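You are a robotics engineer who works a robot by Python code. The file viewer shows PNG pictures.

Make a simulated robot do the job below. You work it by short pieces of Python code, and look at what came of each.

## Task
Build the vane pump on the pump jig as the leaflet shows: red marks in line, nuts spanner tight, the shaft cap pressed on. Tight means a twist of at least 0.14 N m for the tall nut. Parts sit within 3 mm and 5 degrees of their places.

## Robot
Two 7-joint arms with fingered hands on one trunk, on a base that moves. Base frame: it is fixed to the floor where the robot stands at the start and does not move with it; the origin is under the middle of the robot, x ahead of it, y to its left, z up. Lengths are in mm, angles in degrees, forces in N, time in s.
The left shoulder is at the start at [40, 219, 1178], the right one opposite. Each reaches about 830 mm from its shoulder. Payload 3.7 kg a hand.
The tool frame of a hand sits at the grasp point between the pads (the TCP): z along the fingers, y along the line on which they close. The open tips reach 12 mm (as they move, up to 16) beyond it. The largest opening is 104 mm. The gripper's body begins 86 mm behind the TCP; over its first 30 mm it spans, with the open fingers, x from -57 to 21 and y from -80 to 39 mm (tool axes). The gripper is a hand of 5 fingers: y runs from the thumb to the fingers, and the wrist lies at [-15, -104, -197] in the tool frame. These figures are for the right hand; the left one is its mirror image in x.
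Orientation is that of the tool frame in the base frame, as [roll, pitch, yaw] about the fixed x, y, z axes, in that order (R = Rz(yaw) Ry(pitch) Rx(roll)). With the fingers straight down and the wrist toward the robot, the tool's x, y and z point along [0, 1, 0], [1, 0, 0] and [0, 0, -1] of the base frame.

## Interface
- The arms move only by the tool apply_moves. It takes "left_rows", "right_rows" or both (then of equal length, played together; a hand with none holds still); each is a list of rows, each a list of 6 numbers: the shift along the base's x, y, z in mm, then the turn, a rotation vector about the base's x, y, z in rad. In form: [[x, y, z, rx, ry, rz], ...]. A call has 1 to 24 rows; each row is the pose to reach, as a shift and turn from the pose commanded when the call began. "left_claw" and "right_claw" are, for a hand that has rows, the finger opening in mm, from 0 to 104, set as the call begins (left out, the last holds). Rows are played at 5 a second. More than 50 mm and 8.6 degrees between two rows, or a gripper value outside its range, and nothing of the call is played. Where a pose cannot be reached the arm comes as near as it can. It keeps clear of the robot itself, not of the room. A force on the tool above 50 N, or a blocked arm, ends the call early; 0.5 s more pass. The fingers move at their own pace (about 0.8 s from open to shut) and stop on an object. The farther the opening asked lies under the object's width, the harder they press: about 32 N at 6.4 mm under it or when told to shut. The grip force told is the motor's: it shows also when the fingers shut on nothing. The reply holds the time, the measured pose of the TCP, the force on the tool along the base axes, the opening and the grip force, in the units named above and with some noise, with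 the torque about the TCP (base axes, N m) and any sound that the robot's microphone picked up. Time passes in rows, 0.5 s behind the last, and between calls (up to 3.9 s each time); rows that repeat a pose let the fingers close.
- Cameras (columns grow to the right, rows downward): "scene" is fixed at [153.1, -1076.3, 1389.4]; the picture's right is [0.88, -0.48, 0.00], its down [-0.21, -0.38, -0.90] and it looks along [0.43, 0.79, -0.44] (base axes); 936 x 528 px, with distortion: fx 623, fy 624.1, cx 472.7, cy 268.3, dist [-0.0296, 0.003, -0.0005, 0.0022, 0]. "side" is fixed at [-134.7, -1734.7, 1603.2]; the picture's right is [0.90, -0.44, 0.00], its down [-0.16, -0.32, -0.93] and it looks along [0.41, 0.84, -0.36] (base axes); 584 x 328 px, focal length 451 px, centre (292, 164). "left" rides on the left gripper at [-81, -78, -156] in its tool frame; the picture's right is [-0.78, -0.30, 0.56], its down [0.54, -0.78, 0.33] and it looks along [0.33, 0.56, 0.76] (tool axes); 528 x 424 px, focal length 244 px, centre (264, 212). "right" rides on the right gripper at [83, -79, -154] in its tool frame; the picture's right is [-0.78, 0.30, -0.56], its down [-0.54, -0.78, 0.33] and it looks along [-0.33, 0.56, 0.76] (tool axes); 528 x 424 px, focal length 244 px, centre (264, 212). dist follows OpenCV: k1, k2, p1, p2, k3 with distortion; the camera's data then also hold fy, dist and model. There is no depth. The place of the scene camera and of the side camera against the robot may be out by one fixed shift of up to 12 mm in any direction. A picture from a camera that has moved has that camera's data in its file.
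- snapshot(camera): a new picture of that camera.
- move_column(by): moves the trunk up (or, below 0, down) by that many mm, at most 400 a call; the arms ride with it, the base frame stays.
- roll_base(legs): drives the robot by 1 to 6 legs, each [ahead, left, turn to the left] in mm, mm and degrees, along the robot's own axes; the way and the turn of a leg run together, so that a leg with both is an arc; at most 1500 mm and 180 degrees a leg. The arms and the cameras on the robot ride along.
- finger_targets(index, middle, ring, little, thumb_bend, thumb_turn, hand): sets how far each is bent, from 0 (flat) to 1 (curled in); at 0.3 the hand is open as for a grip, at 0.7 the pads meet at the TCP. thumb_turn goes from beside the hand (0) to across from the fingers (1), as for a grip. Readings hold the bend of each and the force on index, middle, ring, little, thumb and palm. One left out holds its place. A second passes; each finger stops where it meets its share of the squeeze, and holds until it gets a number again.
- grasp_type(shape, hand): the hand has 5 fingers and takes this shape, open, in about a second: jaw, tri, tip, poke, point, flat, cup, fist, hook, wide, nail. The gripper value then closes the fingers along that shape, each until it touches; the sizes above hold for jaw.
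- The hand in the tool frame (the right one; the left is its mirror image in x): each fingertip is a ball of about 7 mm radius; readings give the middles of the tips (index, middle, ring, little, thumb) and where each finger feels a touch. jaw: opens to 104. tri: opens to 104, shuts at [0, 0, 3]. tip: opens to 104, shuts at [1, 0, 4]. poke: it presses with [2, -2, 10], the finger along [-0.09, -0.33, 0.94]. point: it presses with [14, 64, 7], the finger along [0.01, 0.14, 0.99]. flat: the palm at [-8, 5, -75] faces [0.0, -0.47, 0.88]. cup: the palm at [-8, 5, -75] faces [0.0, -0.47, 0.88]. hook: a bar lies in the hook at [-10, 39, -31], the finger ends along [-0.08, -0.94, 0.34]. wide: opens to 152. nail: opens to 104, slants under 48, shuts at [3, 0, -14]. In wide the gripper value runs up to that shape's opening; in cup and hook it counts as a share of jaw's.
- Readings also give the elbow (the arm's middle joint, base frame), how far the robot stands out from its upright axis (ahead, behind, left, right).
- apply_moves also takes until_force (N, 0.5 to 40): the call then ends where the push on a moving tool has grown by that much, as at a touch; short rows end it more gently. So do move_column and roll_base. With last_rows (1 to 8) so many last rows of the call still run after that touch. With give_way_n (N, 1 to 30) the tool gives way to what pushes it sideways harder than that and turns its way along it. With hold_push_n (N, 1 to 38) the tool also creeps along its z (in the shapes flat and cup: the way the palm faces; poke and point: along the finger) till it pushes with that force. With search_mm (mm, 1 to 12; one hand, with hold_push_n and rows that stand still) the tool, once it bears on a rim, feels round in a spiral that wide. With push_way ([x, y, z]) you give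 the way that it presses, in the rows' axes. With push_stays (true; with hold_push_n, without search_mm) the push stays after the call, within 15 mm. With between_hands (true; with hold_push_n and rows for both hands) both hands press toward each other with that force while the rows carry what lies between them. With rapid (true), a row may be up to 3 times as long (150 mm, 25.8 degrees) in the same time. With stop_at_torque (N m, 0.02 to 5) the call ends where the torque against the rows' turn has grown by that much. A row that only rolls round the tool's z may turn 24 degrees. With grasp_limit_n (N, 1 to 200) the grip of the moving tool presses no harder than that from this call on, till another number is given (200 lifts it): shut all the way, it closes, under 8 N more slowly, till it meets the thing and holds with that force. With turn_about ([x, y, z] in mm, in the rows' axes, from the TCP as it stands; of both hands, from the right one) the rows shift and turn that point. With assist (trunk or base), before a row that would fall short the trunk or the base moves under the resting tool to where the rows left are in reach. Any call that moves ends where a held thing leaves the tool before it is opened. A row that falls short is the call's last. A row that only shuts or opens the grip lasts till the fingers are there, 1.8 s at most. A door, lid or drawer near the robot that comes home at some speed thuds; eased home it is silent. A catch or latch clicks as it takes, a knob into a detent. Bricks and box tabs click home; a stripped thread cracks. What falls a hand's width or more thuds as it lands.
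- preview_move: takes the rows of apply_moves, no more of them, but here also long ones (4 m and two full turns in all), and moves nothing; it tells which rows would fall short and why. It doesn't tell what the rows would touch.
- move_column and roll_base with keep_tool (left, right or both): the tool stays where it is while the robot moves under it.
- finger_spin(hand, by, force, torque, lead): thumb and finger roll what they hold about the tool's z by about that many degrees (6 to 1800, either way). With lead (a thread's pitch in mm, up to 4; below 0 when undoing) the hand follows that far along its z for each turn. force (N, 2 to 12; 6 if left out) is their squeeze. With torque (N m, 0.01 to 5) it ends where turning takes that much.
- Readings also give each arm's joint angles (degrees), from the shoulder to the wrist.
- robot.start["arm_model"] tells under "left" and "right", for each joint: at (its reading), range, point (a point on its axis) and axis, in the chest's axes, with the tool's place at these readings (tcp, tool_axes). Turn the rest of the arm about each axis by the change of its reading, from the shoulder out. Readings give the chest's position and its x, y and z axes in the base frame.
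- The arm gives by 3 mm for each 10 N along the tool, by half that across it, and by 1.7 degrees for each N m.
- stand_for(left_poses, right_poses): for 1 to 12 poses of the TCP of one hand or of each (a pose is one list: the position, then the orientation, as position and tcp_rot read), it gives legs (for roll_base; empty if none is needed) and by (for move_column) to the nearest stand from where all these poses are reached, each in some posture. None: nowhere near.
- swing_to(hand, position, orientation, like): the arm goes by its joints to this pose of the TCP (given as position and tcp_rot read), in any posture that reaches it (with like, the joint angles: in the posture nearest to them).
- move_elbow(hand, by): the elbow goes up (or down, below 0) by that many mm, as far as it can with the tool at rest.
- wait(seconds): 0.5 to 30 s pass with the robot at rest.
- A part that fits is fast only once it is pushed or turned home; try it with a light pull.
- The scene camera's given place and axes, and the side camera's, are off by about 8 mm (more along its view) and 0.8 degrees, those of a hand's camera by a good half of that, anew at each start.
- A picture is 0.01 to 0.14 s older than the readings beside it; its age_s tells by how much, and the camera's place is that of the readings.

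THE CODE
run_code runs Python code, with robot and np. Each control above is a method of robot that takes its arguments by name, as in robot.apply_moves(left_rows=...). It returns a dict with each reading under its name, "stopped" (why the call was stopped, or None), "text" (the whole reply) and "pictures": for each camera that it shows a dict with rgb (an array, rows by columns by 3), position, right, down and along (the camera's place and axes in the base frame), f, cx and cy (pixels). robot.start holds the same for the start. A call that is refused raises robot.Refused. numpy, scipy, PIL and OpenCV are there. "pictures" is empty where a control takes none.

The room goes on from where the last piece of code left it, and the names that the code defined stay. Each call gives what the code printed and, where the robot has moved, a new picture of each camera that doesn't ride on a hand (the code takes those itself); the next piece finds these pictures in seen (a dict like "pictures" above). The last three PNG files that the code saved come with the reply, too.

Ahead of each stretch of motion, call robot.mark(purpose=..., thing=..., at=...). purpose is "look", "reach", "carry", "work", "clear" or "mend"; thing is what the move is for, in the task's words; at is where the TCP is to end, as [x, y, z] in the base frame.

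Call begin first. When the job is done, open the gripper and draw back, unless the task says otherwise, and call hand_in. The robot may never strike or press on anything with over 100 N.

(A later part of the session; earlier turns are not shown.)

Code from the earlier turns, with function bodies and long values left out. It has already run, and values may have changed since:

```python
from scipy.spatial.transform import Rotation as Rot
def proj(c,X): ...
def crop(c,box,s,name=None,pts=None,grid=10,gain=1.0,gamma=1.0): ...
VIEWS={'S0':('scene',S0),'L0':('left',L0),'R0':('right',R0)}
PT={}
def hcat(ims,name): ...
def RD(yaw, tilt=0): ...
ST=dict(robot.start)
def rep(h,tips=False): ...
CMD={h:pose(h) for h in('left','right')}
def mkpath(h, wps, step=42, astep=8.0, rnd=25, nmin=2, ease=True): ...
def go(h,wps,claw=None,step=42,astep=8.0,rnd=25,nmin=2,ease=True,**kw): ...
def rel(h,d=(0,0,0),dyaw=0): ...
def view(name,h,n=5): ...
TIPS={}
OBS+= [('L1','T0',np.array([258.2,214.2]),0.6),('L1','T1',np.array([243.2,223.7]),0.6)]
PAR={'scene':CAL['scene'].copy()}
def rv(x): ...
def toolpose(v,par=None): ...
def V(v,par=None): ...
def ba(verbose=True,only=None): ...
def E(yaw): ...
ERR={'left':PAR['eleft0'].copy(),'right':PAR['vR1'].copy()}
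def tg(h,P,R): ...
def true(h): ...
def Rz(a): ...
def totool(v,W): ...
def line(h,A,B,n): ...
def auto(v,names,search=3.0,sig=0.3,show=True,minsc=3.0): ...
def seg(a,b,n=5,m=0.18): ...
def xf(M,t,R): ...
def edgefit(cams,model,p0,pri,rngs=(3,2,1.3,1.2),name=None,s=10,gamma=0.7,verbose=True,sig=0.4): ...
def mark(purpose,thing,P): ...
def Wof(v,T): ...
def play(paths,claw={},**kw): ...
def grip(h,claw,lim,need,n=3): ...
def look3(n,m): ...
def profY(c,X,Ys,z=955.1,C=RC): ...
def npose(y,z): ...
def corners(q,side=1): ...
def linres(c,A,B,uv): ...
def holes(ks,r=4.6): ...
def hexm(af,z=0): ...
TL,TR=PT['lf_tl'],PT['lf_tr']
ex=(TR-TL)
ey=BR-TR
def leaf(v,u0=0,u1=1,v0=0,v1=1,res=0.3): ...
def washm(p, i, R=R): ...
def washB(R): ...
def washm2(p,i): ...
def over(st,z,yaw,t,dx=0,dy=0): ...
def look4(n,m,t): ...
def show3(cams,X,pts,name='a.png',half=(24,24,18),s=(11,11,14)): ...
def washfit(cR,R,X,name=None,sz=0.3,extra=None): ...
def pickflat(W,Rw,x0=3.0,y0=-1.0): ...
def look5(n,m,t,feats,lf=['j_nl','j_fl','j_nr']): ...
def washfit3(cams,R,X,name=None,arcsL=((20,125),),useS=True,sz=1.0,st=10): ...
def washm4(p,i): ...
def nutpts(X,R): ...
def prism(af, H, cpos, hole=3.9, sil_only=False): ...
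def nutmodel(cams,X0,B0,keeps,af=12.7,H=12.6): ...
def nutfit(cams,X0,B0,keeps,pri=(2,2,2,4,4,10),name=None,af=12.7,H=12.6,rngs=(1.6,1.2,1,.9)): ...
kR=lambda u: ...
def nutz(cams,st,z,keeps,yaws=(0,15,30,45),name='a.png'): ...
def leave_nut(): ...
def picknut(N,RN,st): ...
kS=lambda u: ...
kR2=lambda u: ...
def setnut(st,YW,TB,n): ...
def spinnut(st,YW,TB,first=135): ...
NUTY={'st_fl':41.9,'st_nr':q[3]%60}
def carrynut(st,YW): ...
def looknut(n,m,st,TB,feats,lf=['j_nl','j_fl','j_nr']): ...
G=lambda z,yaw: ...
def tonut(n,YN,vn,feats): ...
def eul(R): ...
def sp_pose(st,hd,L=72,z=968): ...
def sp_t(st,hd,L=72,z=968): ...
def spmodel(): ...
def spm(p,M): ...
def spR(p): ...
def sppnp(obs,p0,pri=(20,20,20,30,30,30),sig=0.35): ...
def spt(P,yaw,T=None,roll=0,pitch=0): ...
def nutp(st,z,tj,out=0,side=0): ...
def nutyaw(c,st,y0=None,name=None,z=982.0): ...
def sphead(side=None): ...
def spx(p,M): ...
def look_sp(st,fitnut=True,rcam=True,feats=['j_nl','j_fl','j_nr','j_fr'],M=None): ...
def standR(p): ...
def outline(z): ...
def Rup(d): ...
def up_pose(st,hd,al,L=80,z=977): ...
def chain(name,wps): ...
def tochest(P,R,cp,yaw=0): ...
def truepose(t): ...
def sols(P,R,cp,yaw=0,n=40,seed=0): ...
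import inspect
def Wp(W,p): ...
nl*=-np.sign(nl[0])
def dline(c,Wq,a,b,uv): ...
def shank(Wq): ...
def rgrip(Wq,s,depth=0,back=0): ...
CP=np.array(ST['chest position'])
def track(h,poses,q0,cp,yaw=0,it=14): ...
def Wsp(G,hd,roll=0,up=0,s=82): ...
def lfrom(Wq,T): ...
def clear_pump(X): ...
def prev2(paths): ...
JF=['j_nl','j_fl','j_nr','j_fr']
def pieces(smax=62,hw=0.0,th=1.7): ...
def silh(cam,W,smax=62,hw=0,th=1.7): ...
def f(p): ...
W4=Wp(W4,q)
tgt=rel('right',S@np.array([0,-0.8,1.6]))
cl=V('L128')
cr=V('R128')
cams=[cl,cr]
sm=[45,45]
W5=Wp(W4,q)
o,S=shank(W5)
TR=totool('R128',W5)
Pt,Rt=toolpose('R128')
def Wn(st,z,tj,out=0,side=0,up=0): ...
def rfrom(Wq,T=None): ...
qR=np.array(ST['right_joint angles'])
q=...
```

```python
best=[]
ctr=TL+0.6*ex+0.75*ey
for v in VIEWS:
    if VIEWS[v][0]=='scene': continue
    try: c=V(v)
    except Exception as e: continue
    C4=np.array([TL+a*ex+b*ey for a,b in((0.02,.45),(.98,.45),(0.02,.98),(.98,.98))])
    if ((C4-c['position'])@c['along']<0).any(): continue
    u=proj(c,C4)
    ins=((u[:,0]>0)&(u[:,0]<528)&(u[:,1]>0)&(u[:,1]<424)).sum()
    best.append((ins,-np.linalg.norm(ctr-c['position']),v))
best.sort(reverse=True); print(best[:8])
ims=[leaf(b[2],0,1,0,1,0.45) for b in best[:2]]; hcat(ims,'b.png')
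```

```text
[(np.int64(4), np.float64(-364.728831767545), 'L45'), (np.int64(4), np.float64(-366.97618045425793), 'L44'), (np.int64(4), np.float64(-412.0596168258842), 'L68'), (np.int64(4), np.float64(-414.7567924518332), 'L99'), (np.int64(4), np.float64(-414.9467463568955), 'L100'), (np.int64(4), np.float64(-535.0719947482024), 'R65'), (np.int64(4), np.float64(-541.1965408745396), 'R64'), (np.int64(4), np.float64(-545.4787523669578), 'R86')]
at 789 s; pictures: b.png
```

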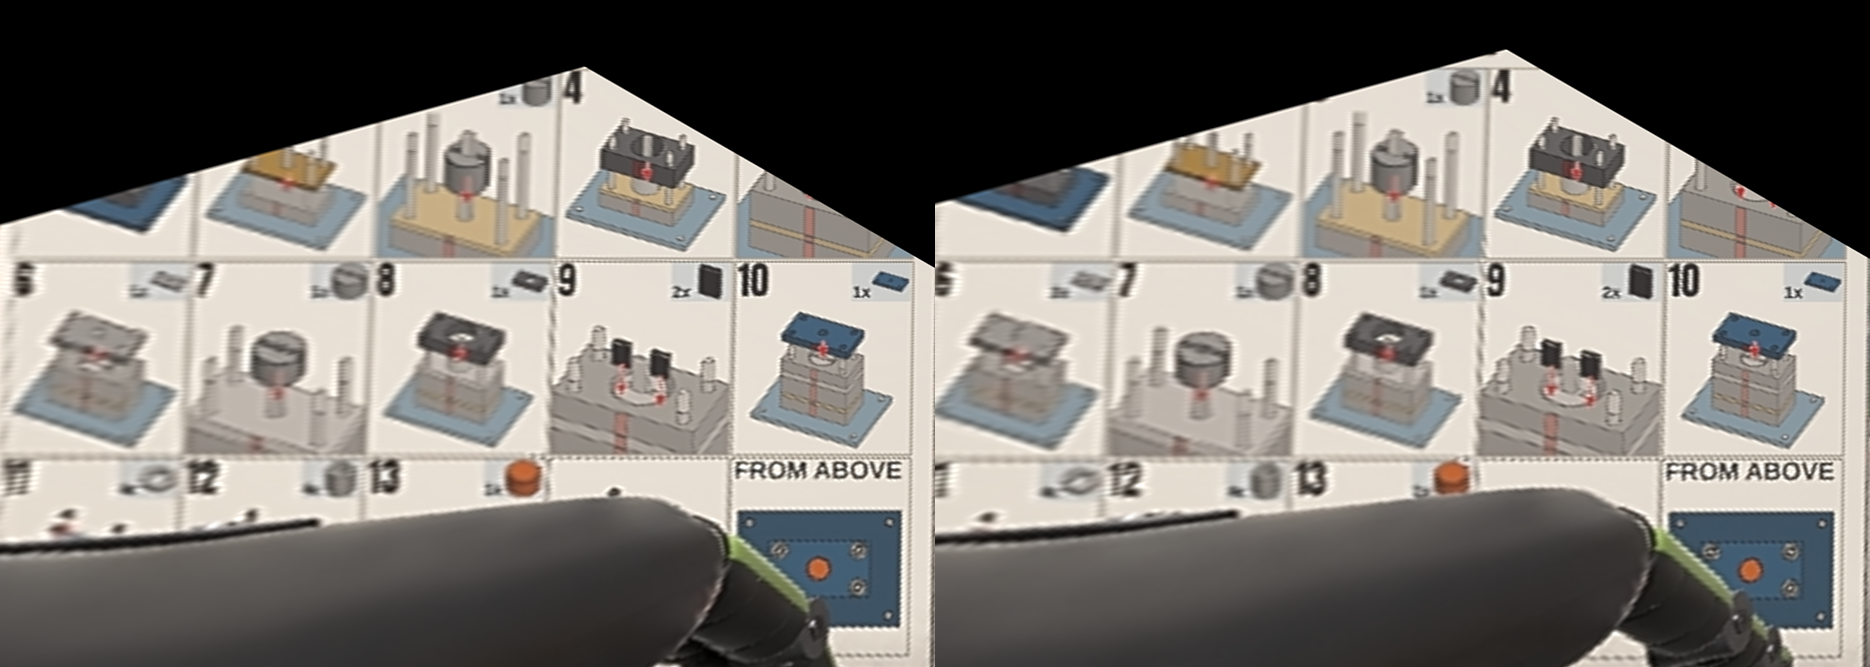

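```python
ERR['right']=PAR['vR128'].copy()
Lv=tg('left',[648,-272,1040],RD(-52))
L0=CMD['left']; away=-S[:,1]*np.array([1,1,0.3])
l1=(L0[0]+away*30,L0[1]); lr=line('left',L0,Lv,10)
lw=[l1,(L0[0]+away*42+[0,10,45],lr[1][1]),(np.array([640,-190,1045.]),lr[6][1]),Lv]
pl=[(L0[0]+away*1.0,L0[1]),(L0[0]+away*6,L0[1])]
sv=CMD['left']; CMD['left']=pl[-1]; pl+=mkpath('left',lw,22,8.2,15); CMD['left']=sv
st='st_fl'; tj=NUTY[st]+90
A=tg('right',*rfrom(Wn(st,986,tj,24)))
rr=line('right',CMD['right'],A,2)[0]; pr=mkpath('right',[(rr[0]+[-5,10,14],rr[1]),A],12,3.5)
pr=[CMD['right']]*7+pr; n=max(len(pl),len(pr)); pl+= [pl[-1]]*(n-len(pl)); pr+=[pr[-1]]*(n-len(pr)); print(n)
def handpts(h,claw=26):
    o=claw/2+7
    P=[[8,o,4,8],[-8,o,4,8],[0,-o,4,9],[10,o+12,-20,10],[-10,o+12,-20,10],[10,o+24,-45,11],[-10,o+24,-45,11],[0,-o-14,-22,11],[0,-o-20,-55,20],[-30,10,-48,14],[-42,10,-55,12],[-20,0,-105,42],[-18,-45,-140,42],[83,-79,-154,25],[-15,-104,-197,45]]
    P=np.array(P,float)
    if h=='left': P[:,0]*=-1
    return P
SPP=np.array([[*(Rz(-15)@[s,0,-2.5]),r] for s,r in[(0,14),(30,7),(60,6),(90,6),(120,6),(150,11)]])
def wp(h,X,claw): H=handpts(h,claw); return np.c_[X[0]+H[:,:3]@X[1].T,H[:,3]]
def wsp(X): return np.c_[X[0]+(TR[0]+SPP[:,:3]@TR[1].T)@X[1].T,SPP[:,3]]
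def dmin(a,b): return (np.linalg.norm(a[:,None,:3]-b[None,:,:3],axis=2)-a[:,None,3]-b[None,:,3]).min()
for a,b in zip(pl,pr):
    Lp=wp('left',a,26); Rp=wp('right',b,0); Sp=wsp(b)
    print(np.round(a[0]),np.round(b[0]),'L-R %.0f L-sp %.0f R-pump %.0f sp-pump %.0f L-pump %.0f L-leaf %.0f'%(dmin(Lp,Rp),dmin(Lp,Sp),min(clear_pump(x[:3])-x[3] for x in Rp),min(clear_pump(x[:3])-x[3] for x in Sp),min(clear_pump(x[:3])-x[3] for x in Lp),((Lp[:,:3]-TL)@nl-Lp[:,3]).min()))
prev2({'left':pl[:24],'right':pr[:24]})
```

```text
24
[ 583. -161.  942.] [ 586. -188.  950.] L-R -0 L-sp 2 R-pump 43 sp-pump 70 L-pump 124 L-leaf 62
[ 586. -158.  941.] [ 586. -188.  950.] L-R 2 L-sp 7 R-pump 43 sp-pump 70 L-pump 127 L-leaf 58
[ 595. -151.  940.] [ 586. -188.  950.] L-R 9 L-sp 16 R-pump 43 sp-pump 70 L-pump 135 L-leaf 49
[ 605. -142.  944.] [ 586. -188.  950.] L-R 21 L-sp 25 R-pump 43 sp-pump 70 L-pump 145 L-leaf 44
[ 607. -138.  955.] [ 586. -188.  950.] L-R 28 L-sp 27 R-pump 43 sp-pump 70 L-pump 149 L-leaf 51
[ 609. -134.  966.] [ 586. -188.  950.] L-R 37 L-sp 32 R-pump 43 sp-pump 70 L-pump 153 L-leaf 60
[ 612. -130.  977.] [ 586. -188.  950.] L-R 41 L-sp 40 R-pump 43 sp-pump 70 L-pump 158 L-leaf 72
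[ 614. -131.  986.] [ 582. -190.  954.] L-R 47 L-sp 49 R-pump 42 sp-pump 65 L-pump 157 L-leaf 86
[ 617. -137.  992.] [ 573. -195.  961.] L-R 53 L-sp 59 R-pump 42 sp-pump 55 L-pump 153 L-leaf 91
[ 620. -144.  999.] [ 564. -200.  968.] L-R 56 L-sp 65 R-pump 43 sp-pump 47 L-pump 149 L-leaf 90
[ 623. -150. 1005.] [ 556. -205.  974.] L-R 60 L-sp 69 R-pump 44 sp-pump 38 L-pump 145 L-leaf 90
[ 625. -156. 1011.] [ 548. -212.  979.] L-R 67 L-sp 76 R-pump 46 sp-pump 29 L-pump 142 L-leaf 92
[ 628. -163. 1018.] [ 541. -220.  982.] L-R 76 L-sp 85 R-pump 44 sp-pump 20 L-pump 137 L-leaf 95
[ 631. -169. 1024.] [ 534. -229.  983.] L-R 86 L-sp 95 R-pump 38 sp-pump 12 L-pump 133 L-leaf 99
[ 634. -176. 1031.] [ 527. -239.  984.] L-R 97 L-sp 106 R-pump 33 sp-pump 3 L-pump 130 L-leaf 104
[ 636. -182. 1037.] [ 522. -247.  985.] L-R 107 L-sp 115 R-pump 31 sp-pump -4 L-pump 128 L-leaf 110
[ 639. -189. 1043.] [ 519. -250.  985.] L-R 111 L-sp 119 R-pump 30 sp-pump -7 L-pump 125 L-leaf 115
[ 641. -200. 1044.] [ 519. -250.  985.] L-R 108 L-sp 117 R-pump 30 sp-pump -7 L-pump 118 L-leaf 119
[ 643. -214. 1043.] [ 519. -250.  985.] L-R 104 L-sp 109 R-pump 30 sp-pump -7 L-pump 109 L-leaf 124
[ 645. -228. 1041.] [ 519. -250.  985.] L-R 102 L-sp 102 R-pump 30 sp-pump -7 L-pump 101 L-leaf 130
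[ 647. -242. 1040.] [ 519. -250.  985.] L-R 101 L-sp 95 R-pump 30 sp-pump -7 L-pump 94 L-leaf 136
[ 648. -255. 1039.] [ 519. -250.  985.] L-R 101 L-sp 89 R-pump 30 sp-pump -7 L-pump 89 L-leaf 141
[ 650. -266. 1038.] [ 519. -250.  985.] L-R 103 L-sp 86 R-pump 30 sp-pump -7 L-pump 84 L-leaf 143
[ 650. -271. 1037.] [ 519. -250.  985.] L-R 104 L-sp 85 R-pump 30 sp-pump -7 L-pump 82 L-leaf 143
every row is in reach
left fingertips at the last pose, as now bent (base frame): [[641.0, -275.0, 1038.0], [658.0, -272.0, 1036.0], [667.0, -253.0, 1105.0], [673.0, -246.0, 1110.0], [650.0, -269.0, 1039.0]]
right fingertips at the last pose, as now bent (base frame): [[525.0, -257.0, 977.0], [516.0, -242.0, 977.0], [454.0, -263.0, 998.0], [443.0, -257.0, 999.0], [521.0, -249.0, 991.0]]
at 789 s; pictures: scene, side
```

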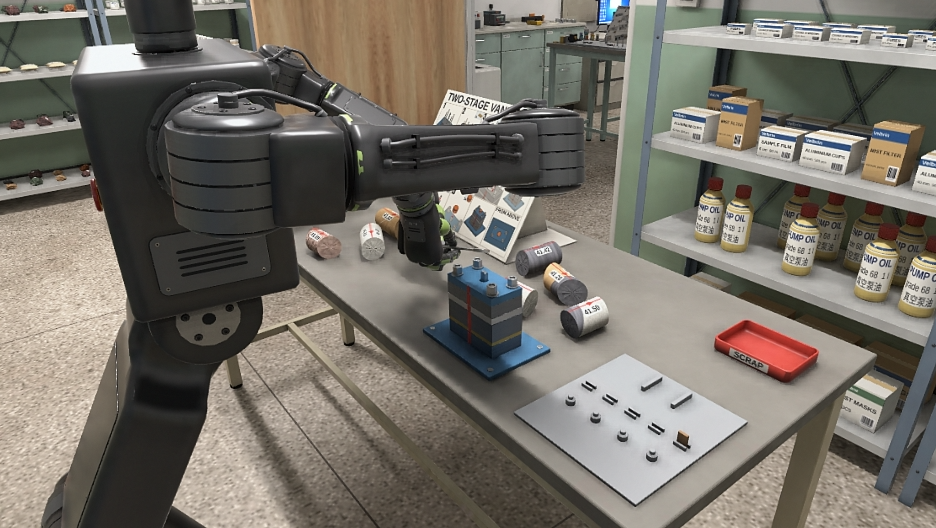

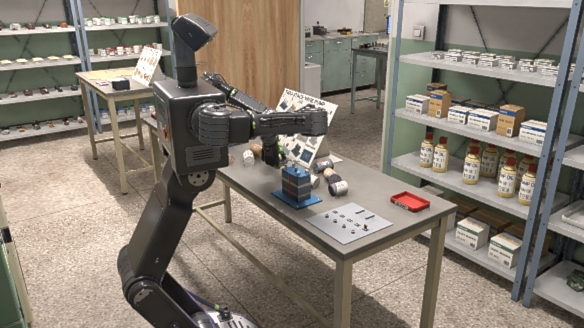

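```python
A=tg('right',*rfrom(Wn(st,987,tj,27)))
rr=line('right',CMD['right'],A,2)[0]; pr=mkpath('right',[(rr[0]+[-5,10,14],rr[1]),A],9,2.6)
pr=[CMD['right']]*7+pr; pr+=[pr[-1]]*(24-len(pr)); print(len(pr),len(pl))
mark('carry','spanner',A)
play({'left':pl,'right':pr},{'left':24})
rep('right',True); print(ST['right_touch']); rep('left')
view('L129','left',10); view('R129','right',8)
auto('L129',JF,5,minsc=5,show=False); auto('R129',JF,4,minsc=5,show=False); ba(False); print(PAR['vL129'],PAR['vR129'],[(o[0],o[1]) for o in OBS if o[0] in('L129','R129')])
cl=V('L129'); cr=V('R129'); W=Wof('R129',TR)
NT=np.array([[*PT[k][:2],982] for k in('st_nl','st_fl','st_nr','st_fr')])
hcat([crop(c,(0,0,528,424),1.8,pts=proj(c,np.vstack([xf(silh(c,W,130),*W)[:,:3],NT]+[PT[k][None] for k in JF])),grid=50) for c in (cl,cr)],'a.png')
```

```text
24 24
right t 796.1 P [ 514.9 -249.1  983.7] yaw -169.9 z [ 0.84  0.54 -0.11] F [-0.5, -0.6, -0.5] T [-0.03, 0.0, -0.01] w 0.0 ff [6.2, 5.8, 0.1, 0.0, 11.3, 0.1] q [79.7, 8.1, -113.5, 133.2, 18.1, -86.5, -75.6] stop None
  tips [[9.2, 4.4, 4.4], [-8.5, 6.2, 4.2], [-24.8, -3.9, -66.7], [-36.2, -6.2, -71.4], [-0.4, -9.1, 3.7]] bend [0.68, 0.7, 1.0, 1.0, 0.69, 1.0]
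[[8.8, 0.5, 4.0], [-8.9, 0.9, 2.5], None, None, [0.3, -2.7, 2.5]]
left t 796.1 P [ 650.2 -271.3 1040.4] yaw -52.3 z [-0.01 -0.01 -1.  ] F [-0.5, 0.5, -0.3] T [0.01, 0.0, 0.0] w 24.5 ff [0.0, 0.1, 0.0, 0.0, 0.1, 0.1] q [100.1, 39.7, -102.4, 107.8, 84.1, -46.4, 19.9] stop None
[-2.04 -1.07  3.41 -0.32  0.43 -0.12] [-1.72 -0.73 -2.01  0.99  0.93  0.74] [('L129', 'j_nl'), ('L129', 'j_fl'), ('L129', 'j_nr'), ('L129', 'j_fr'), ('R129', 'j_nl')]
at 796 s; pictures: scene, side, a.png
```

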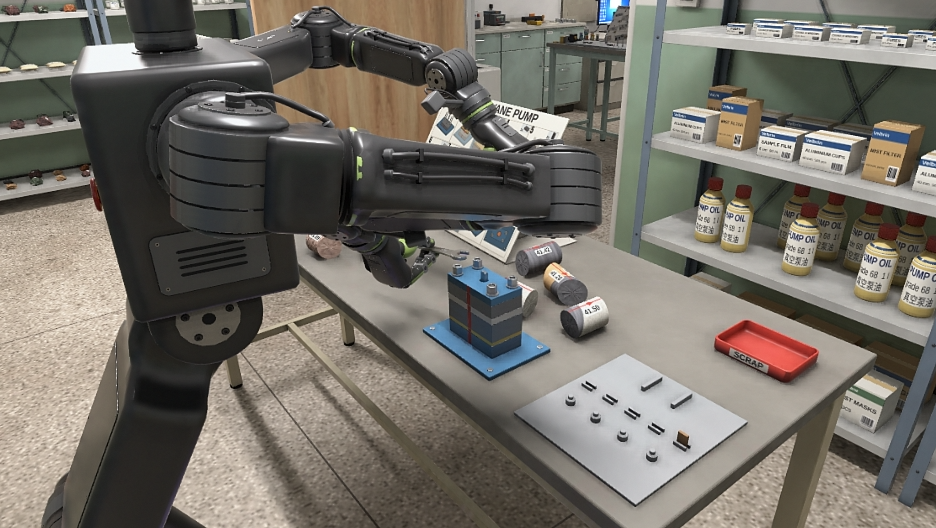

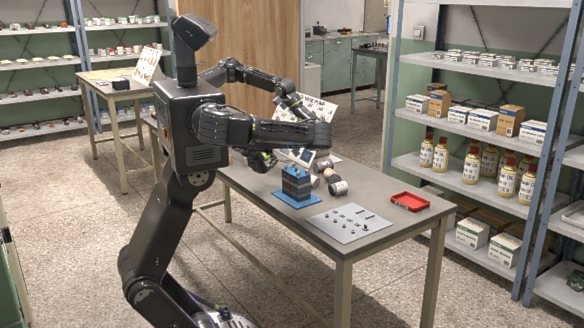

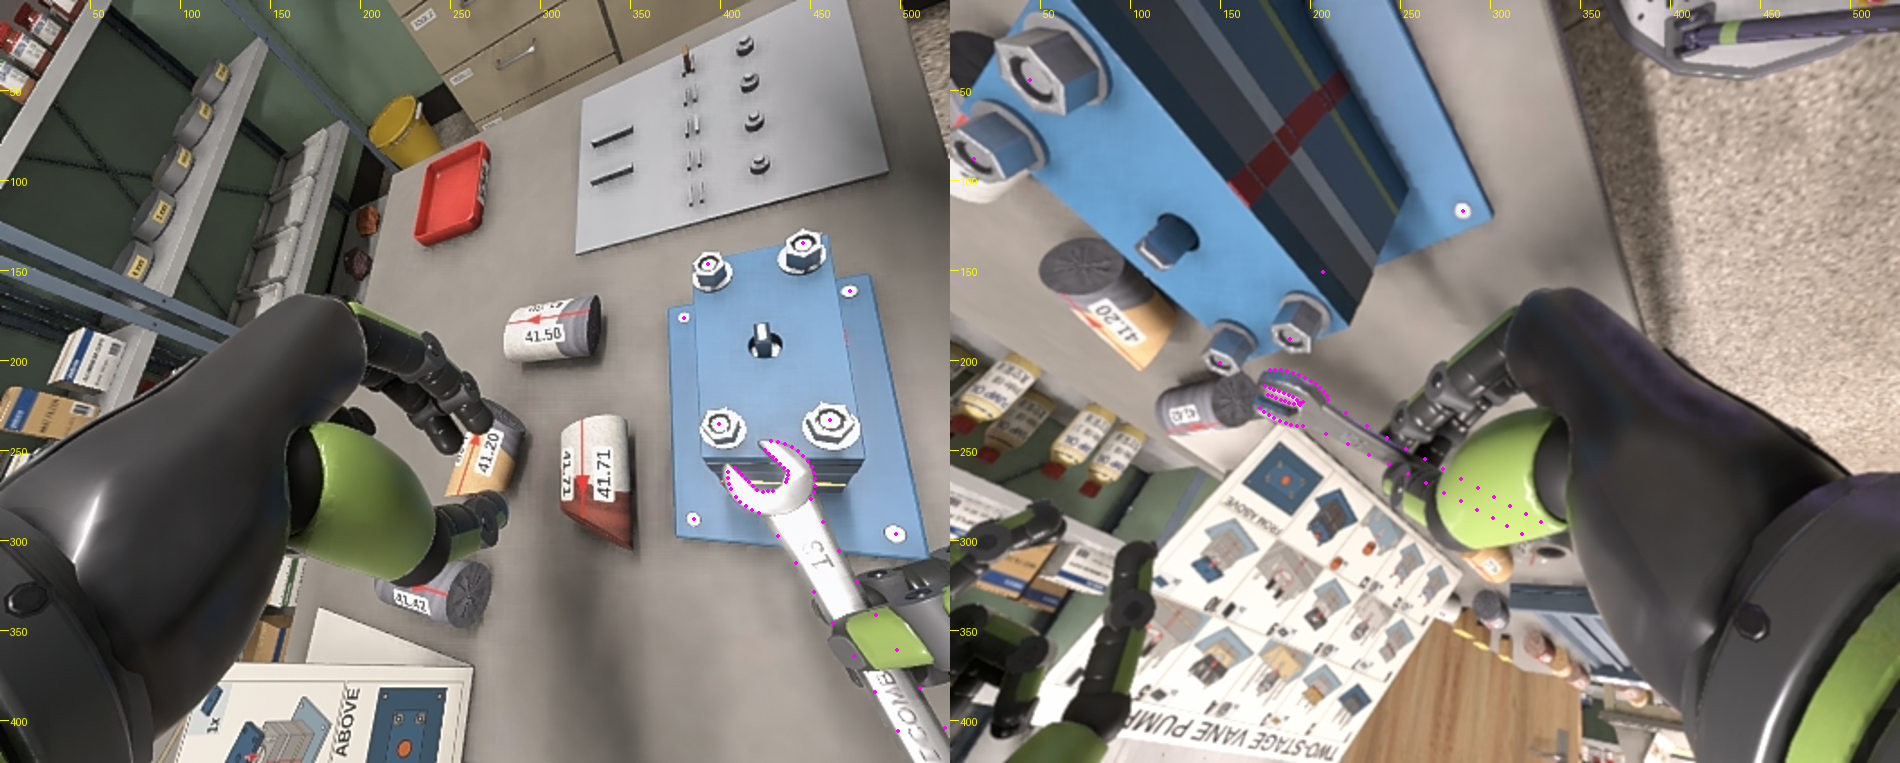

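```python
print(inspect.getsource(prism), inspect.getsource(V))
def nutM(c,p,y0,AF=12.8):
    Vx,vis=prism(AF,12,Rz(y0).T@(c['position']-np.array(p[:3]))); out=[];dz=np.array([0,0,-11.6])
    for i in range(6):
        out.append(seg(Vx[i],Vx[i+1],5,.15))
        if vis[i]: out.append(seg(Vx[i]+dz,Vx[i+1]+dz,5,.15))
        if vis[i] or vis[i-1]: out.append(seg(Vx[i],Vx[i]+dz,4,.2))
    return xf(np.vstack(out),np.array(p[:3]),Rz(p[3]))
NP={}
cl=V('L129'); cr=V('R129')
for k in('st_nl','st_fl','st_nr','st_fr'):
    NP[k]=nutyaw(cl,k); print(k,PT[k],NUTY[k])
ims=[]
for k in NP:
    u=proj(cl,NP[k][:3])[0].astype(int); ims.append(crop(cl,(u[0]-18,u[1]-16,u[0]+18,u[1]+20),12,pts=proj(cl,nutM(cl,NP[k],NP[k][3])[:,:3]),gamma=2))
hcat(ims,'a.png')
ims=[]
for k in NP:
    u=proj(cr,NP[k][:3])[0].astype(int); r=22 if k[-1]=='l' else 44; ims.append(crop(cr,(u[0]-r+4,u[1]-r-4,u[0]+r+4,u[1]+r-4),440/2/r,pts=proj(cr,nutM(cr,NP[k],NP[k][3])[:,:3]),gamma=1))
hcat(ims,'b.png')
```

```text
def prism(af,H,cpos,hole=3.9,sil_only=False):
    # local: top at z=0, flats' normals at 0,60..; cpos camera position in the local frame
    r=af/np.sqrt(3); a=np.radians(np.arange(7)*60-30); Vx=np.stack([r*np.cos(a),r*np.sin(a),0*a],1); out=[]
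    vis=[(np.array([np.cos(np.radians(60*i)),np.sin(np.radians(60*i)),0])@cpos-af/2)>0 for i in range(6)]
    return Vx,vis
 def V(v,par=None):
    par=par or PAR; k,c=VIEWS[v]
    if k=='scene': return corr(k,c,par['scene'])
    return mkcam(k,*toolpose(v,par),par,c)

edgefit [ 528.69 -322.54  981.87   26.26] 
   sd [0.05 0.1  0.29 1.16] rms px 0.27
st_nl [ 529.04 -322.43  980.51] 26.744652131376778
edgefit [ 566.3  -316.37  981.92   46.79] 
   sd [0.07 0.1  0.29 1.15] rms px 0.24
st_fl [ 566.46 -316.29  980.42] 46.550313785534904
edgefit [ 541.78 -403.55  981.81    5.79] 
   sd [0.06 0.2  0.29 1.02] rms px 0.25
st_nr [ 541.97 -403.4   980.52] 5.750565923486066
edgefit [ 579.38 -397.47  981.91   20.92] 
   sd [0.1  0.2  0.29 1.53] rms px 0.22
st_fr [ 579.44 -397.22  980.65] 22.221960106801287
at 796 s; pictures: a.png, b.png
```

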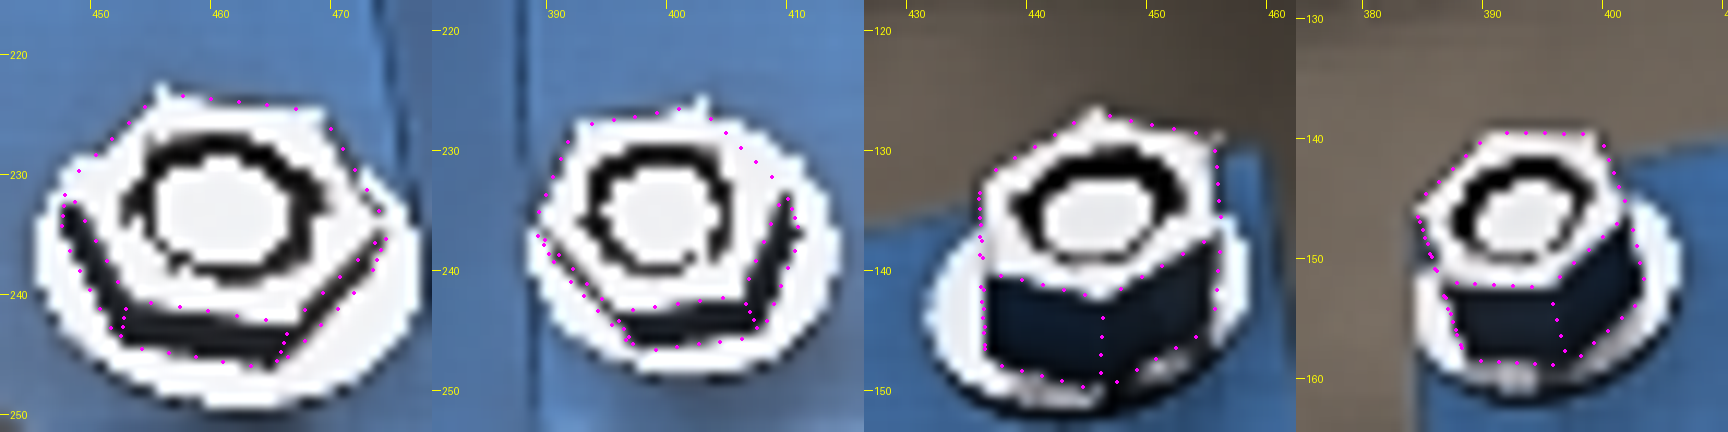

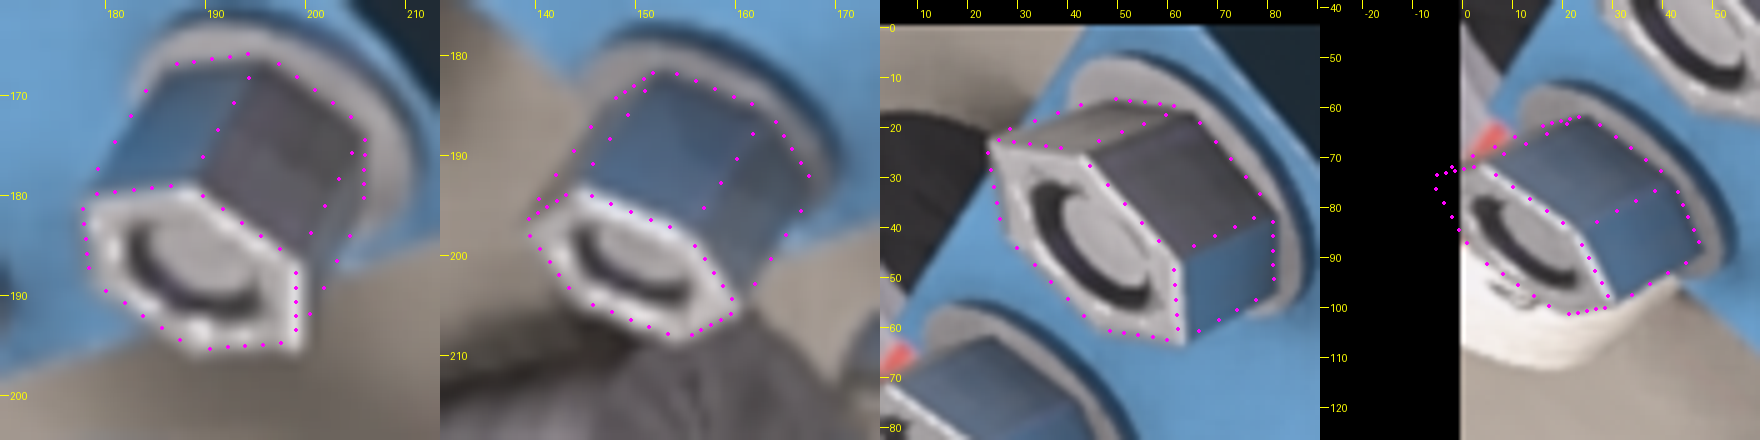

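```python
VN=[130]
def shiftcam(c,d): c=dict(c); c['position']=np.array(c['position'])+d; return c
def look2(st,new=True,regnuts=None,feats=JF,rfeats=None,sm=(42,40),pri=[2,2,2,4,2,2],fitnut=False,rngs=(2.4,1.8,1.3,1.1)):
    global TR,cl,cr,WS
    if new: VN[0]+=1
    ln,rn='L%d'%VN[0],'R%d'%VN[0]
    if new:
        view(ln,'left',8); view(rn,'right',8)
        auto(ln,feats,3,minsc=7,show=False); PAR['v'+rn]=ERR['right'].copy()
        if rfeats is None: rfeats=[k for k in JF if vis_dot(V(rn),k)]
        if rfeats: auto(rn,rfeats,4,minsc=7,show=False)
        ba(False); ERR['left']=PAR['v'+ln].copy()
    cl=V(ln); cr=V(rn)
    regnuts=[st] if regnuts is None else regnuts
    ds=[]
    for c,g in((cl,2.0),(cr,1.0)):
        if regnuts:
            M=np.vstack([nutM(c,NP[k],NP[k][3]) for k in regnuts]); a=NP[st][:3]-c['position']; a/=np.linalg.norm(a); b1=np.cross(a,[0.3,0.2,1]); b1/=np.linalg.norm(b1); b2=np.cross(a,b1)
            d=edgefit([c],lambda p,i:xf(M,p[0]*b1+p[1]*b2,np.eye(3)),[0,0],[1.5,1.5],rngs=(2.2,1.5,1.1,1),gamma=g,verbose=False); ds.append(-(d[0]*b1+d[1]*b2))
        else: ds.append(np.zeros(3))
    cl=shiftcam(cl,ds[0]); cr=shiftcam(cr,ds[1])
    Pt,Rt=toolpose(rn); Pt=Pt+ds[1]; W0=(Pt+Rt@TR[0],Rt@TR[1]); cams=[cl,cr]
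    Ms=[silh(cams[i],W0,sm[i],0.2,1.4) for i in(0,1)]
    q=edgefit(cams,lambda p,i:xf(Ms[i],*Wp(W0,p)),np.zeros(6),pri,rngs=rngs,gamma=1.2,verbose=False)
    WS=Wp(W0,q); TR=(Rt.T@(WS[0]-Pt),Rt.T@WS[1]); ERR['right']=PAR['v'+rn].copy(); ERR['right'][:3]+=ds[1]
    y,p_,r_=Rot.from_matrix(WS[1]).as_euler('ZYX',degrees=True); d=WS[1].T@(WS[0]-np.array([*NP[st][:2],WS[0][2]]))
    if fitnut:
        pn=edgefit(cams,lambda p,i:nutM(cams[i],[*NP[st][:3],p[0]],NP[st][3]),[NP[st][3]],[10],gamma=1.4,verbose=False); print('nut yaw',pn)
    print(rn,'shift',np.round(ds,2).tolist(),'dq',np.round(q,2),'\n jaw out %.2f side %.2f z %.2f tj %.1f up %.1f roll %.1f | nut %.1f diff %.1f'%(d[0],d[1],WS[0][2],y%360,-p_,r_,NP[st][3],(y-NP[st][3])%60-30),'TR',np.round(TR[0],1))
    o,S=shank(WS); print(' tips',[np.round(S.T@(Pt+Rt@t-o),1) for t in TIPS[rn][[0,1,4]]])
    ims=[]
    for i,(c,r,g) in enumerate(((cl,42,1.6),(cr,38,0.9))):
        u=proj(c,(WS[0]+NP[st][:3])/2)[0].astype(int); ims.append(crop(c,(u[0]-r,u[1]-r,u[0]+r,u[1]+r),400/r,pts=proj(c,np.vstack([xf(Ms[i],*WS)[:,:3],nutM(c,NP[st],NP[st][3])[::2,:3]])),gamma=g))
    hcat(ims,'a.png')
def vis_dot(c,k):
    A=np.array(c['position']); return all(clear_pump(PT[k]+(A-PT[k])*t)>1 or (PT[k]+(A-PT[k])*t)[2]>968 for t in np.linspace(0,1,60))
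for k in NP: NP[k][2]=982.0
VN[0]=129; look2('st_fl',new=False,regnuts=['st_fl','st_nl'])
```

```text
R129 shift [[0.01, -0.08, 0.02], [0.12, -0.15, 0.06]] dq [ 0.72  0.17  0.07  1.31 -0.51 -0.6 ] 
 jaw out 26.47 side -1.93 z 987.46 tj 136.6 up 0.5 roll 0.8 | nut 46.8 diff -0.1 TR [57.5 -6.1  2. ]
 tips [array([47.3, -1.4, -6.4]), array([65. , -0.9, -7.5]), array([56.4, -1.8,  7.5])]
at 796 s; pictures: a.png
```

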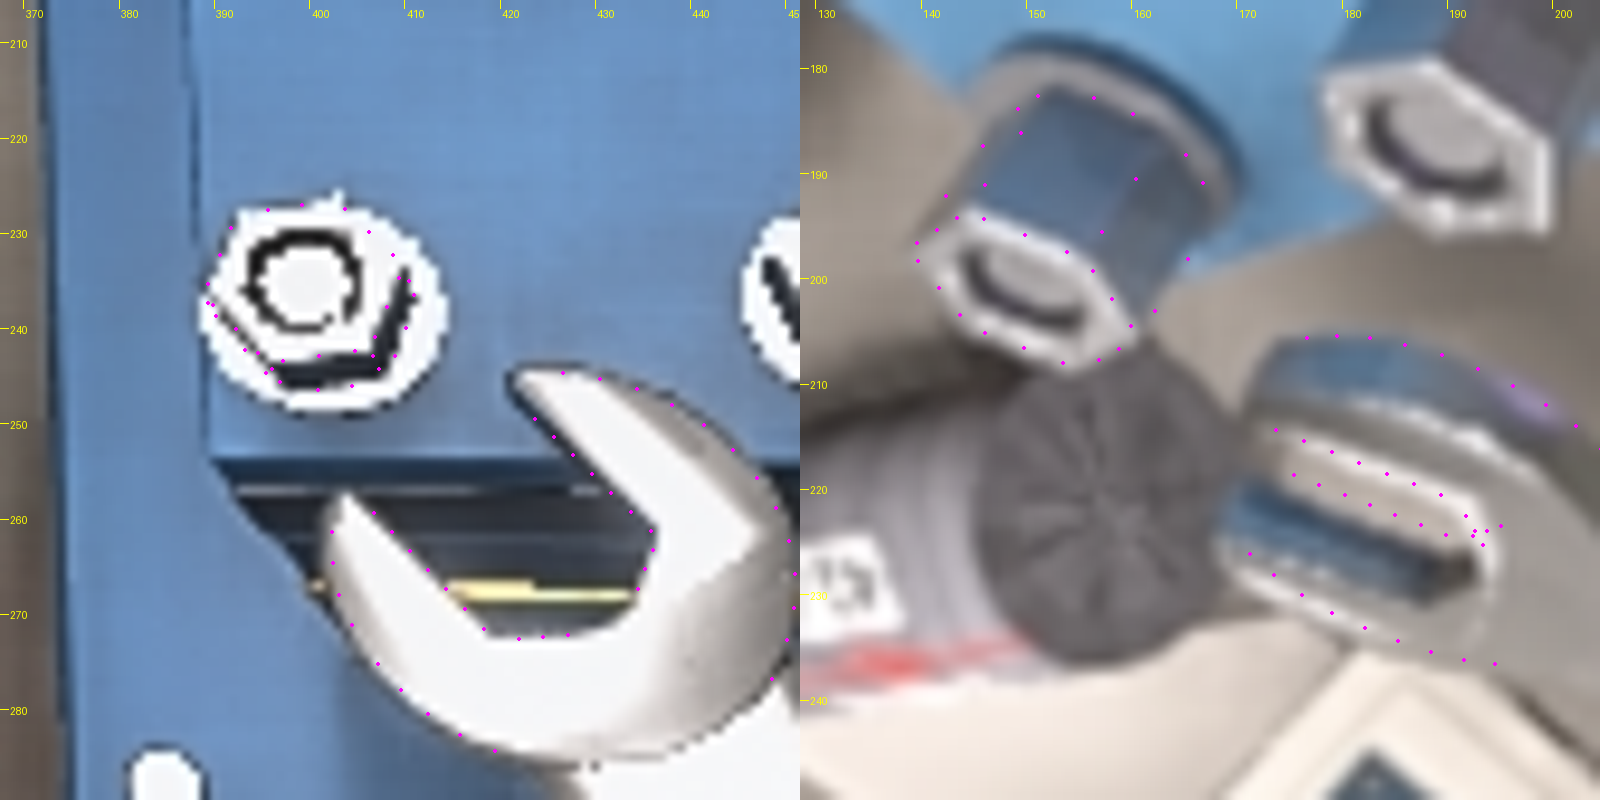

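```python
h='right'
def Wn(st,z,tj,out=0,side=0,up=0):
    R=Rz(tj)@rv([0,-up,0]); return (np.array([*NP[st][:2],z])+R@np.array([out,side,0.]),R)
def sp(st,z,tj,out=0,side=0,up=0): return tg('right',*rfrom(Wn(st,z,tj,out,side,up)))
st='st_fl'; tj=136.7
X=sp(st,979,tj,15); mark('reach','nut',X)
go(h,[sp(st,979.5,tj,21),X],step=5,rnd=3); rep(h); print(ST['right_mean force'] if 'right_mean force' in ST else None)
look2(st,regnuts=['st_nl'])
```

```text
right t 797.4 P [ 522.2 -259.   976.3] yaw -173.6 z [ 0.84  0.54 -0.09] F [-1.3, 0.6, -1.2] T [0.0, -0.01, 0.05] w 0.0 ff [6.1, 5.9, 0.1, 0.0, 11.3, 0.1] q [79.3, 10.5, -115.7, 133.1, 14.6, -84.4, -75.5] stop None
[-0.36, -0.15, -0.14]
R130 shift [[-0.01, -0.17, 0.04], [0.17, -0.13, 0.12]] dq [-0.59 -0.37  0.51 -3.35  0.59 -0.32] 
 jaw out 14.88 side 0.50 z 979.76 tj 136.4 up -1.2 roll -3.1 | nut 46.8 diff -0.4 TR [57.5 -6.5  1.3]
 tips [array([47.4, -1.3, -6.5]), array([65.1, -0.6, -7.4]), array([56.3, -2.5,  7.4])]
at 797 s; pictures: scene, side, a.png
```

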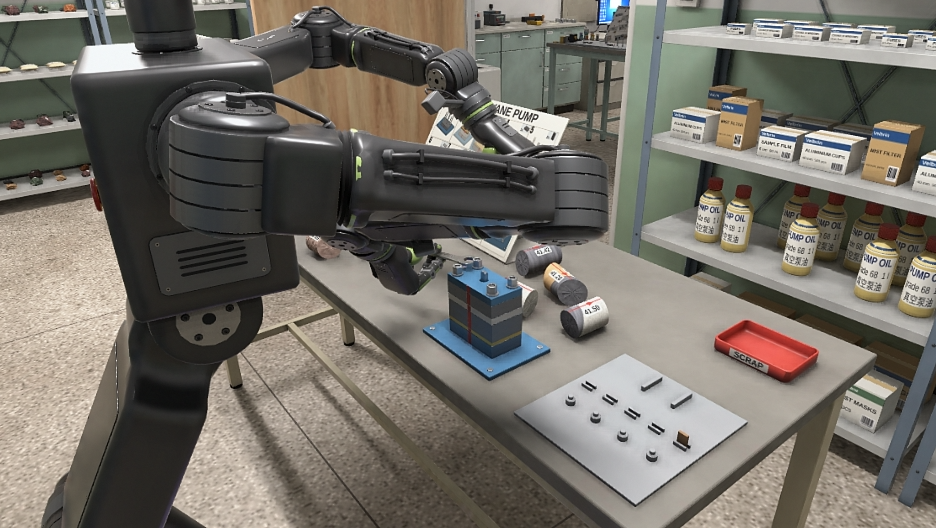

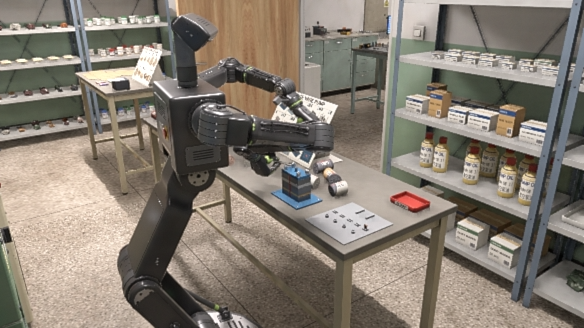

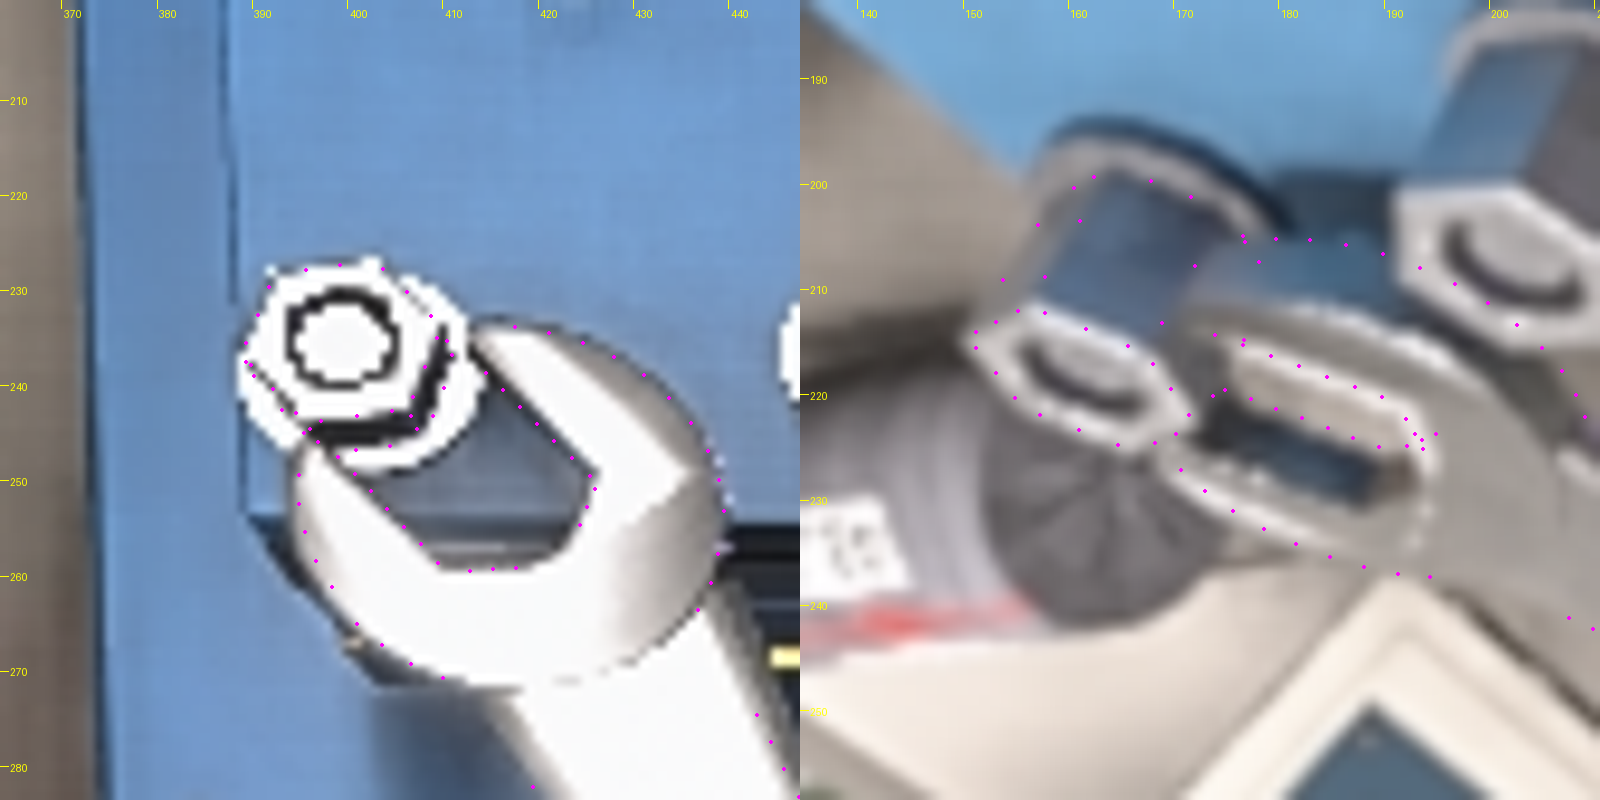

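```python
def unocc(c,X):
    A=np.array(c['position']); keep=np.ones(len(X),bool)
    for k in NP:
        for zz in np.linspace(971,982,8):
            t=(zz-X[:,2])/(A[2]-X[:,2]); Q=X[:,:2]+t[:,None]*(A[:2]-X[:,:2])
            keep&=~((np.linalg.norm(Q-NP[k][:2],axis=1)<8.2)&(t>-0.012))
    return keep
_silh=silh
def silh(cam,W,smax=62,hw=0,th=1.7):
    M=_silh(cam,W,smax,hw,th); return M[unocc(cam,xf(M,*W)[:,:3])] if OCC[0] else M
OCC=[True]
TR=totool('R128',W5); VN[0]=129; look2(st,new=False,regnuts=['st_fl','st_nl']); TR129=TR
VN[0]=130; look2(st,new=False,regnuts=['st_nl'],pri=[.6,.6,.6,.3,.4,.4])
X=sp(st,979,tj,0.8); mark('reach','nut',X)
go(h,[sp(st,979,tj,14.3),X],step=2.5,rnd=0,until_force=4); rep(h)
look2(st,regnuts=['st_nl'],pri=[.8,.8,.8,.4,.6,.6])
```

```text
R129 shift [[-0.01, -0.1, 0.02], [0.06, -0.05, 0.05]] dq [ 0.64  0.23  0.2   0.75 -0.31 -0.43] 
 jaw out 26.43 side -1.97 z 987.56 tj 136.7 up 0.2 roll 0.4 | nut 46.8 diff -0.1 TR [57.6 -6.2  2. ]
 tips [array([47.3, -1.4, -6.4]), array([65.1, -0.8, -7.4]), array([56.4, -1.9,  7.5])]
R130 shift [[-0.01, -0.17, 0.04], [0.17, -0.13, 0.12]] dq [-0.58 -0.18  0.99 -0.08  1.1  -0.28] 
 jaw out 14.99 side 0.35 z 980.37 tj 136.5 up -1.2 roll -0.3 | nut 46.8 diff -0.3 TR [57.4 -7.1  1.3]
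 tips [array([47.3, -1.7, -6.4]), array([65.1, -1.1, -7.1]), array([56.1, -2.2,  7.6])]
ENDED EARLY stopped in row 4 (right hand): the force on the tool changed by as much as was asked; the commanded pose now lies on the row's line, as far along as the tool got
right t 798.6 P [ 523.2 -260.7  975.9] yaw -177.3 z [ 0.83  0.54 -0.1 ] F [-0.3, -0.2, -1.1] T [0.0, 0.04, -0.02] w 0.0 ff [6.3, 5.8, 0.1, 0.1, 11.4, 0.0] q [79.6, 11.4, -115.3, 133.1, 15.5, -82.8, -75.7] stop stopped in row 4 (right hand): the force on the tool changed by as much as was asked; the commanded pose now lies on the row's line, as far along as the tool got
R131 shift [[0.21, -0.25, 0.09], [-0.32, 0.06, -0.42]] dq [-0.13 -0.14  0.37 -0.38  1.1  -1.04] 
 jaw out 12.58 side 0.66 z 979.46 tj 135.9 up -1.2 roll 0.1 | nut 46.8 diff -0.9 TR [57.4 -7.5  1.1]
 tips [array([47.6, -0.9, -5.9]), array([65.3, -0. , -6.2]), array([56.1, -1.4,  8.4])]
at 799 s; pictures: scene, side, a.png
```

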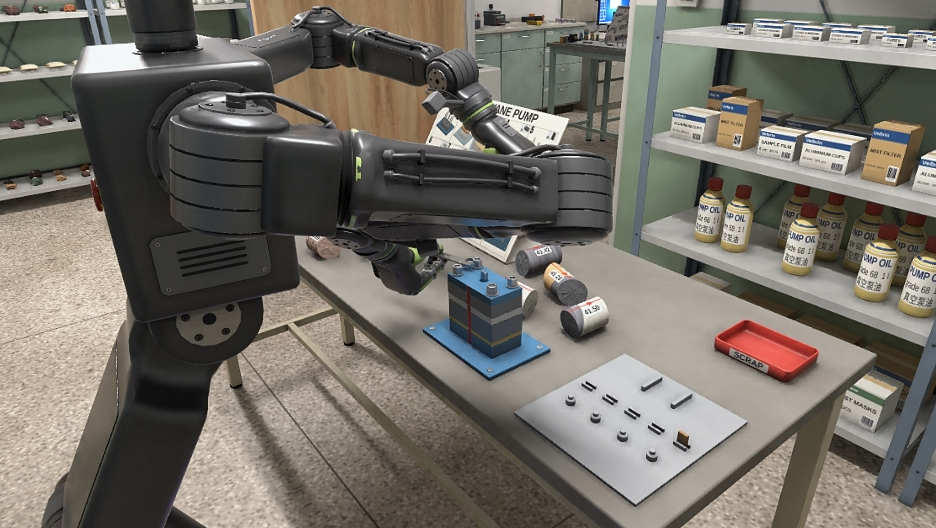

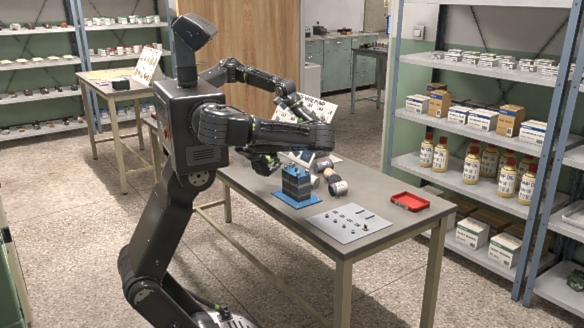

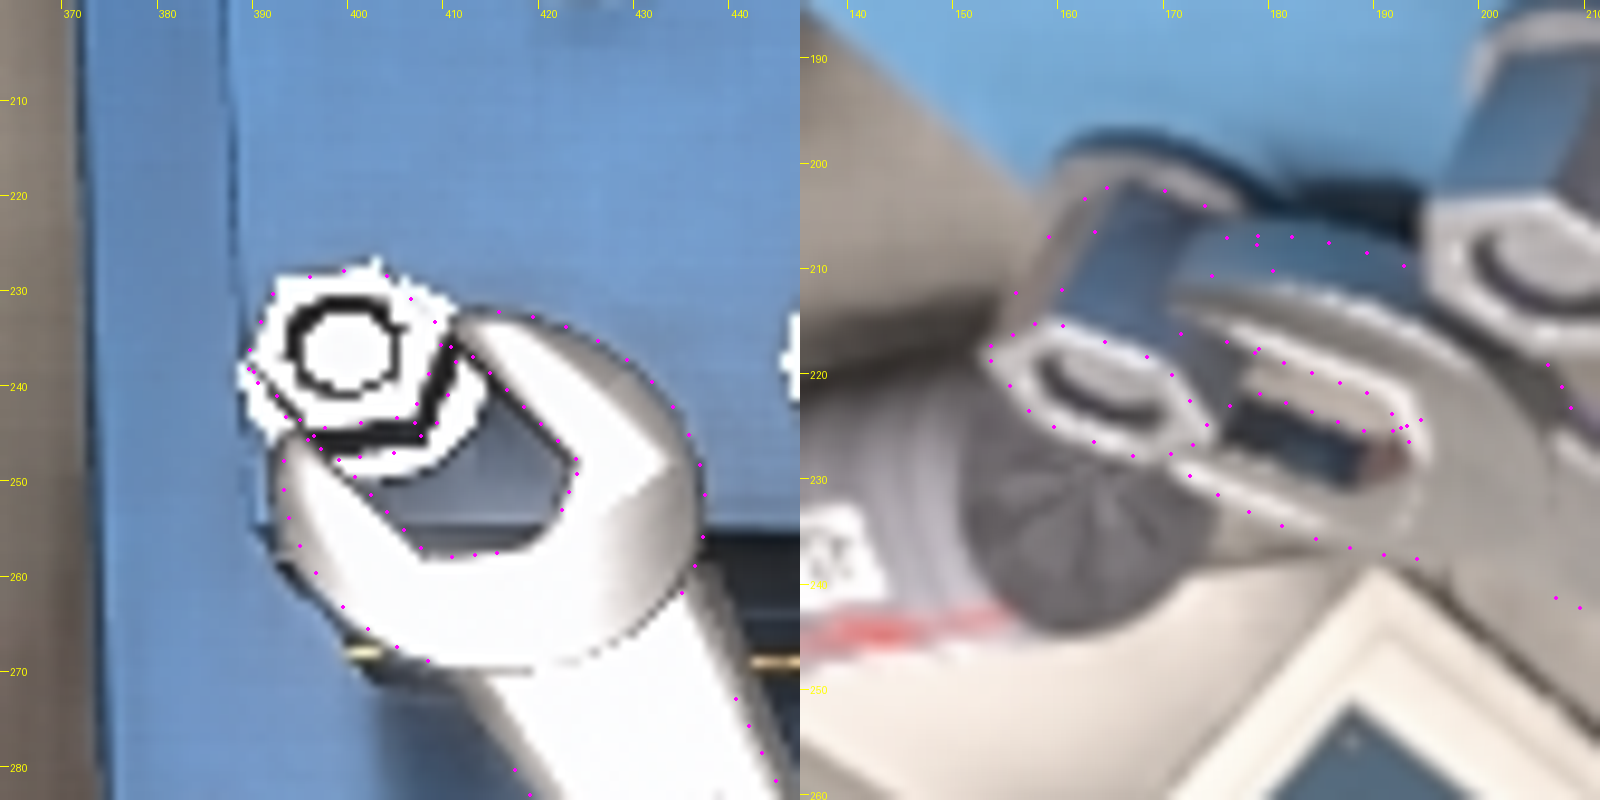

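```python
a,b=E(tj)
p=[rel(h,-1.0*b+0.2*a),rel(h,-1.0*b-0.6*a)]+[rel(h,-1.0*b*max(0.6,1-k/8)-a*d) for k,d in enumerate([2.2,4.2,6.5,9,11,11.8])]
play({h:p},until_force=4); rep(h)
look2(st,regnuts=['st_nl'],pri=[.8,.8,.5,.3,.4,.8])
```

```text
right t 801.1 P [ 532.7 -266.5  975.5] yaw -177.1 z [ 0.83  0.54 -0.1 ] F [0.2, -0.2, 0.0] T [-0.05, -0.01, 0.0] w 0.3 ff [6.4, 6.5, 0.0, 0.0, 12.4, 0.0] q [80.4, 13.7, -115.6, 133.2, 15.2, -80.5, -76.4] stop None
R132 shift [[0.03, -0.15, 0.04], [-0.36, 0.15, -0.33]] dq [-0.5   0.02 -0.17 -0.27 -0.81  0.61] 
 jaw out 2.08 side 0.11 z 978.98 tj 136.5 up -0.4 roll -0.4 | nut 46.8 diff -0.2 TR [57.1 -7.3  0.7]
 tips [array([47.2, -1.4, -6.9]), array([66.3, -0.8, -7. ]), array([56.5, -0.3,  7. ])]
at 801 s; pictures: scene, side, a.png
```

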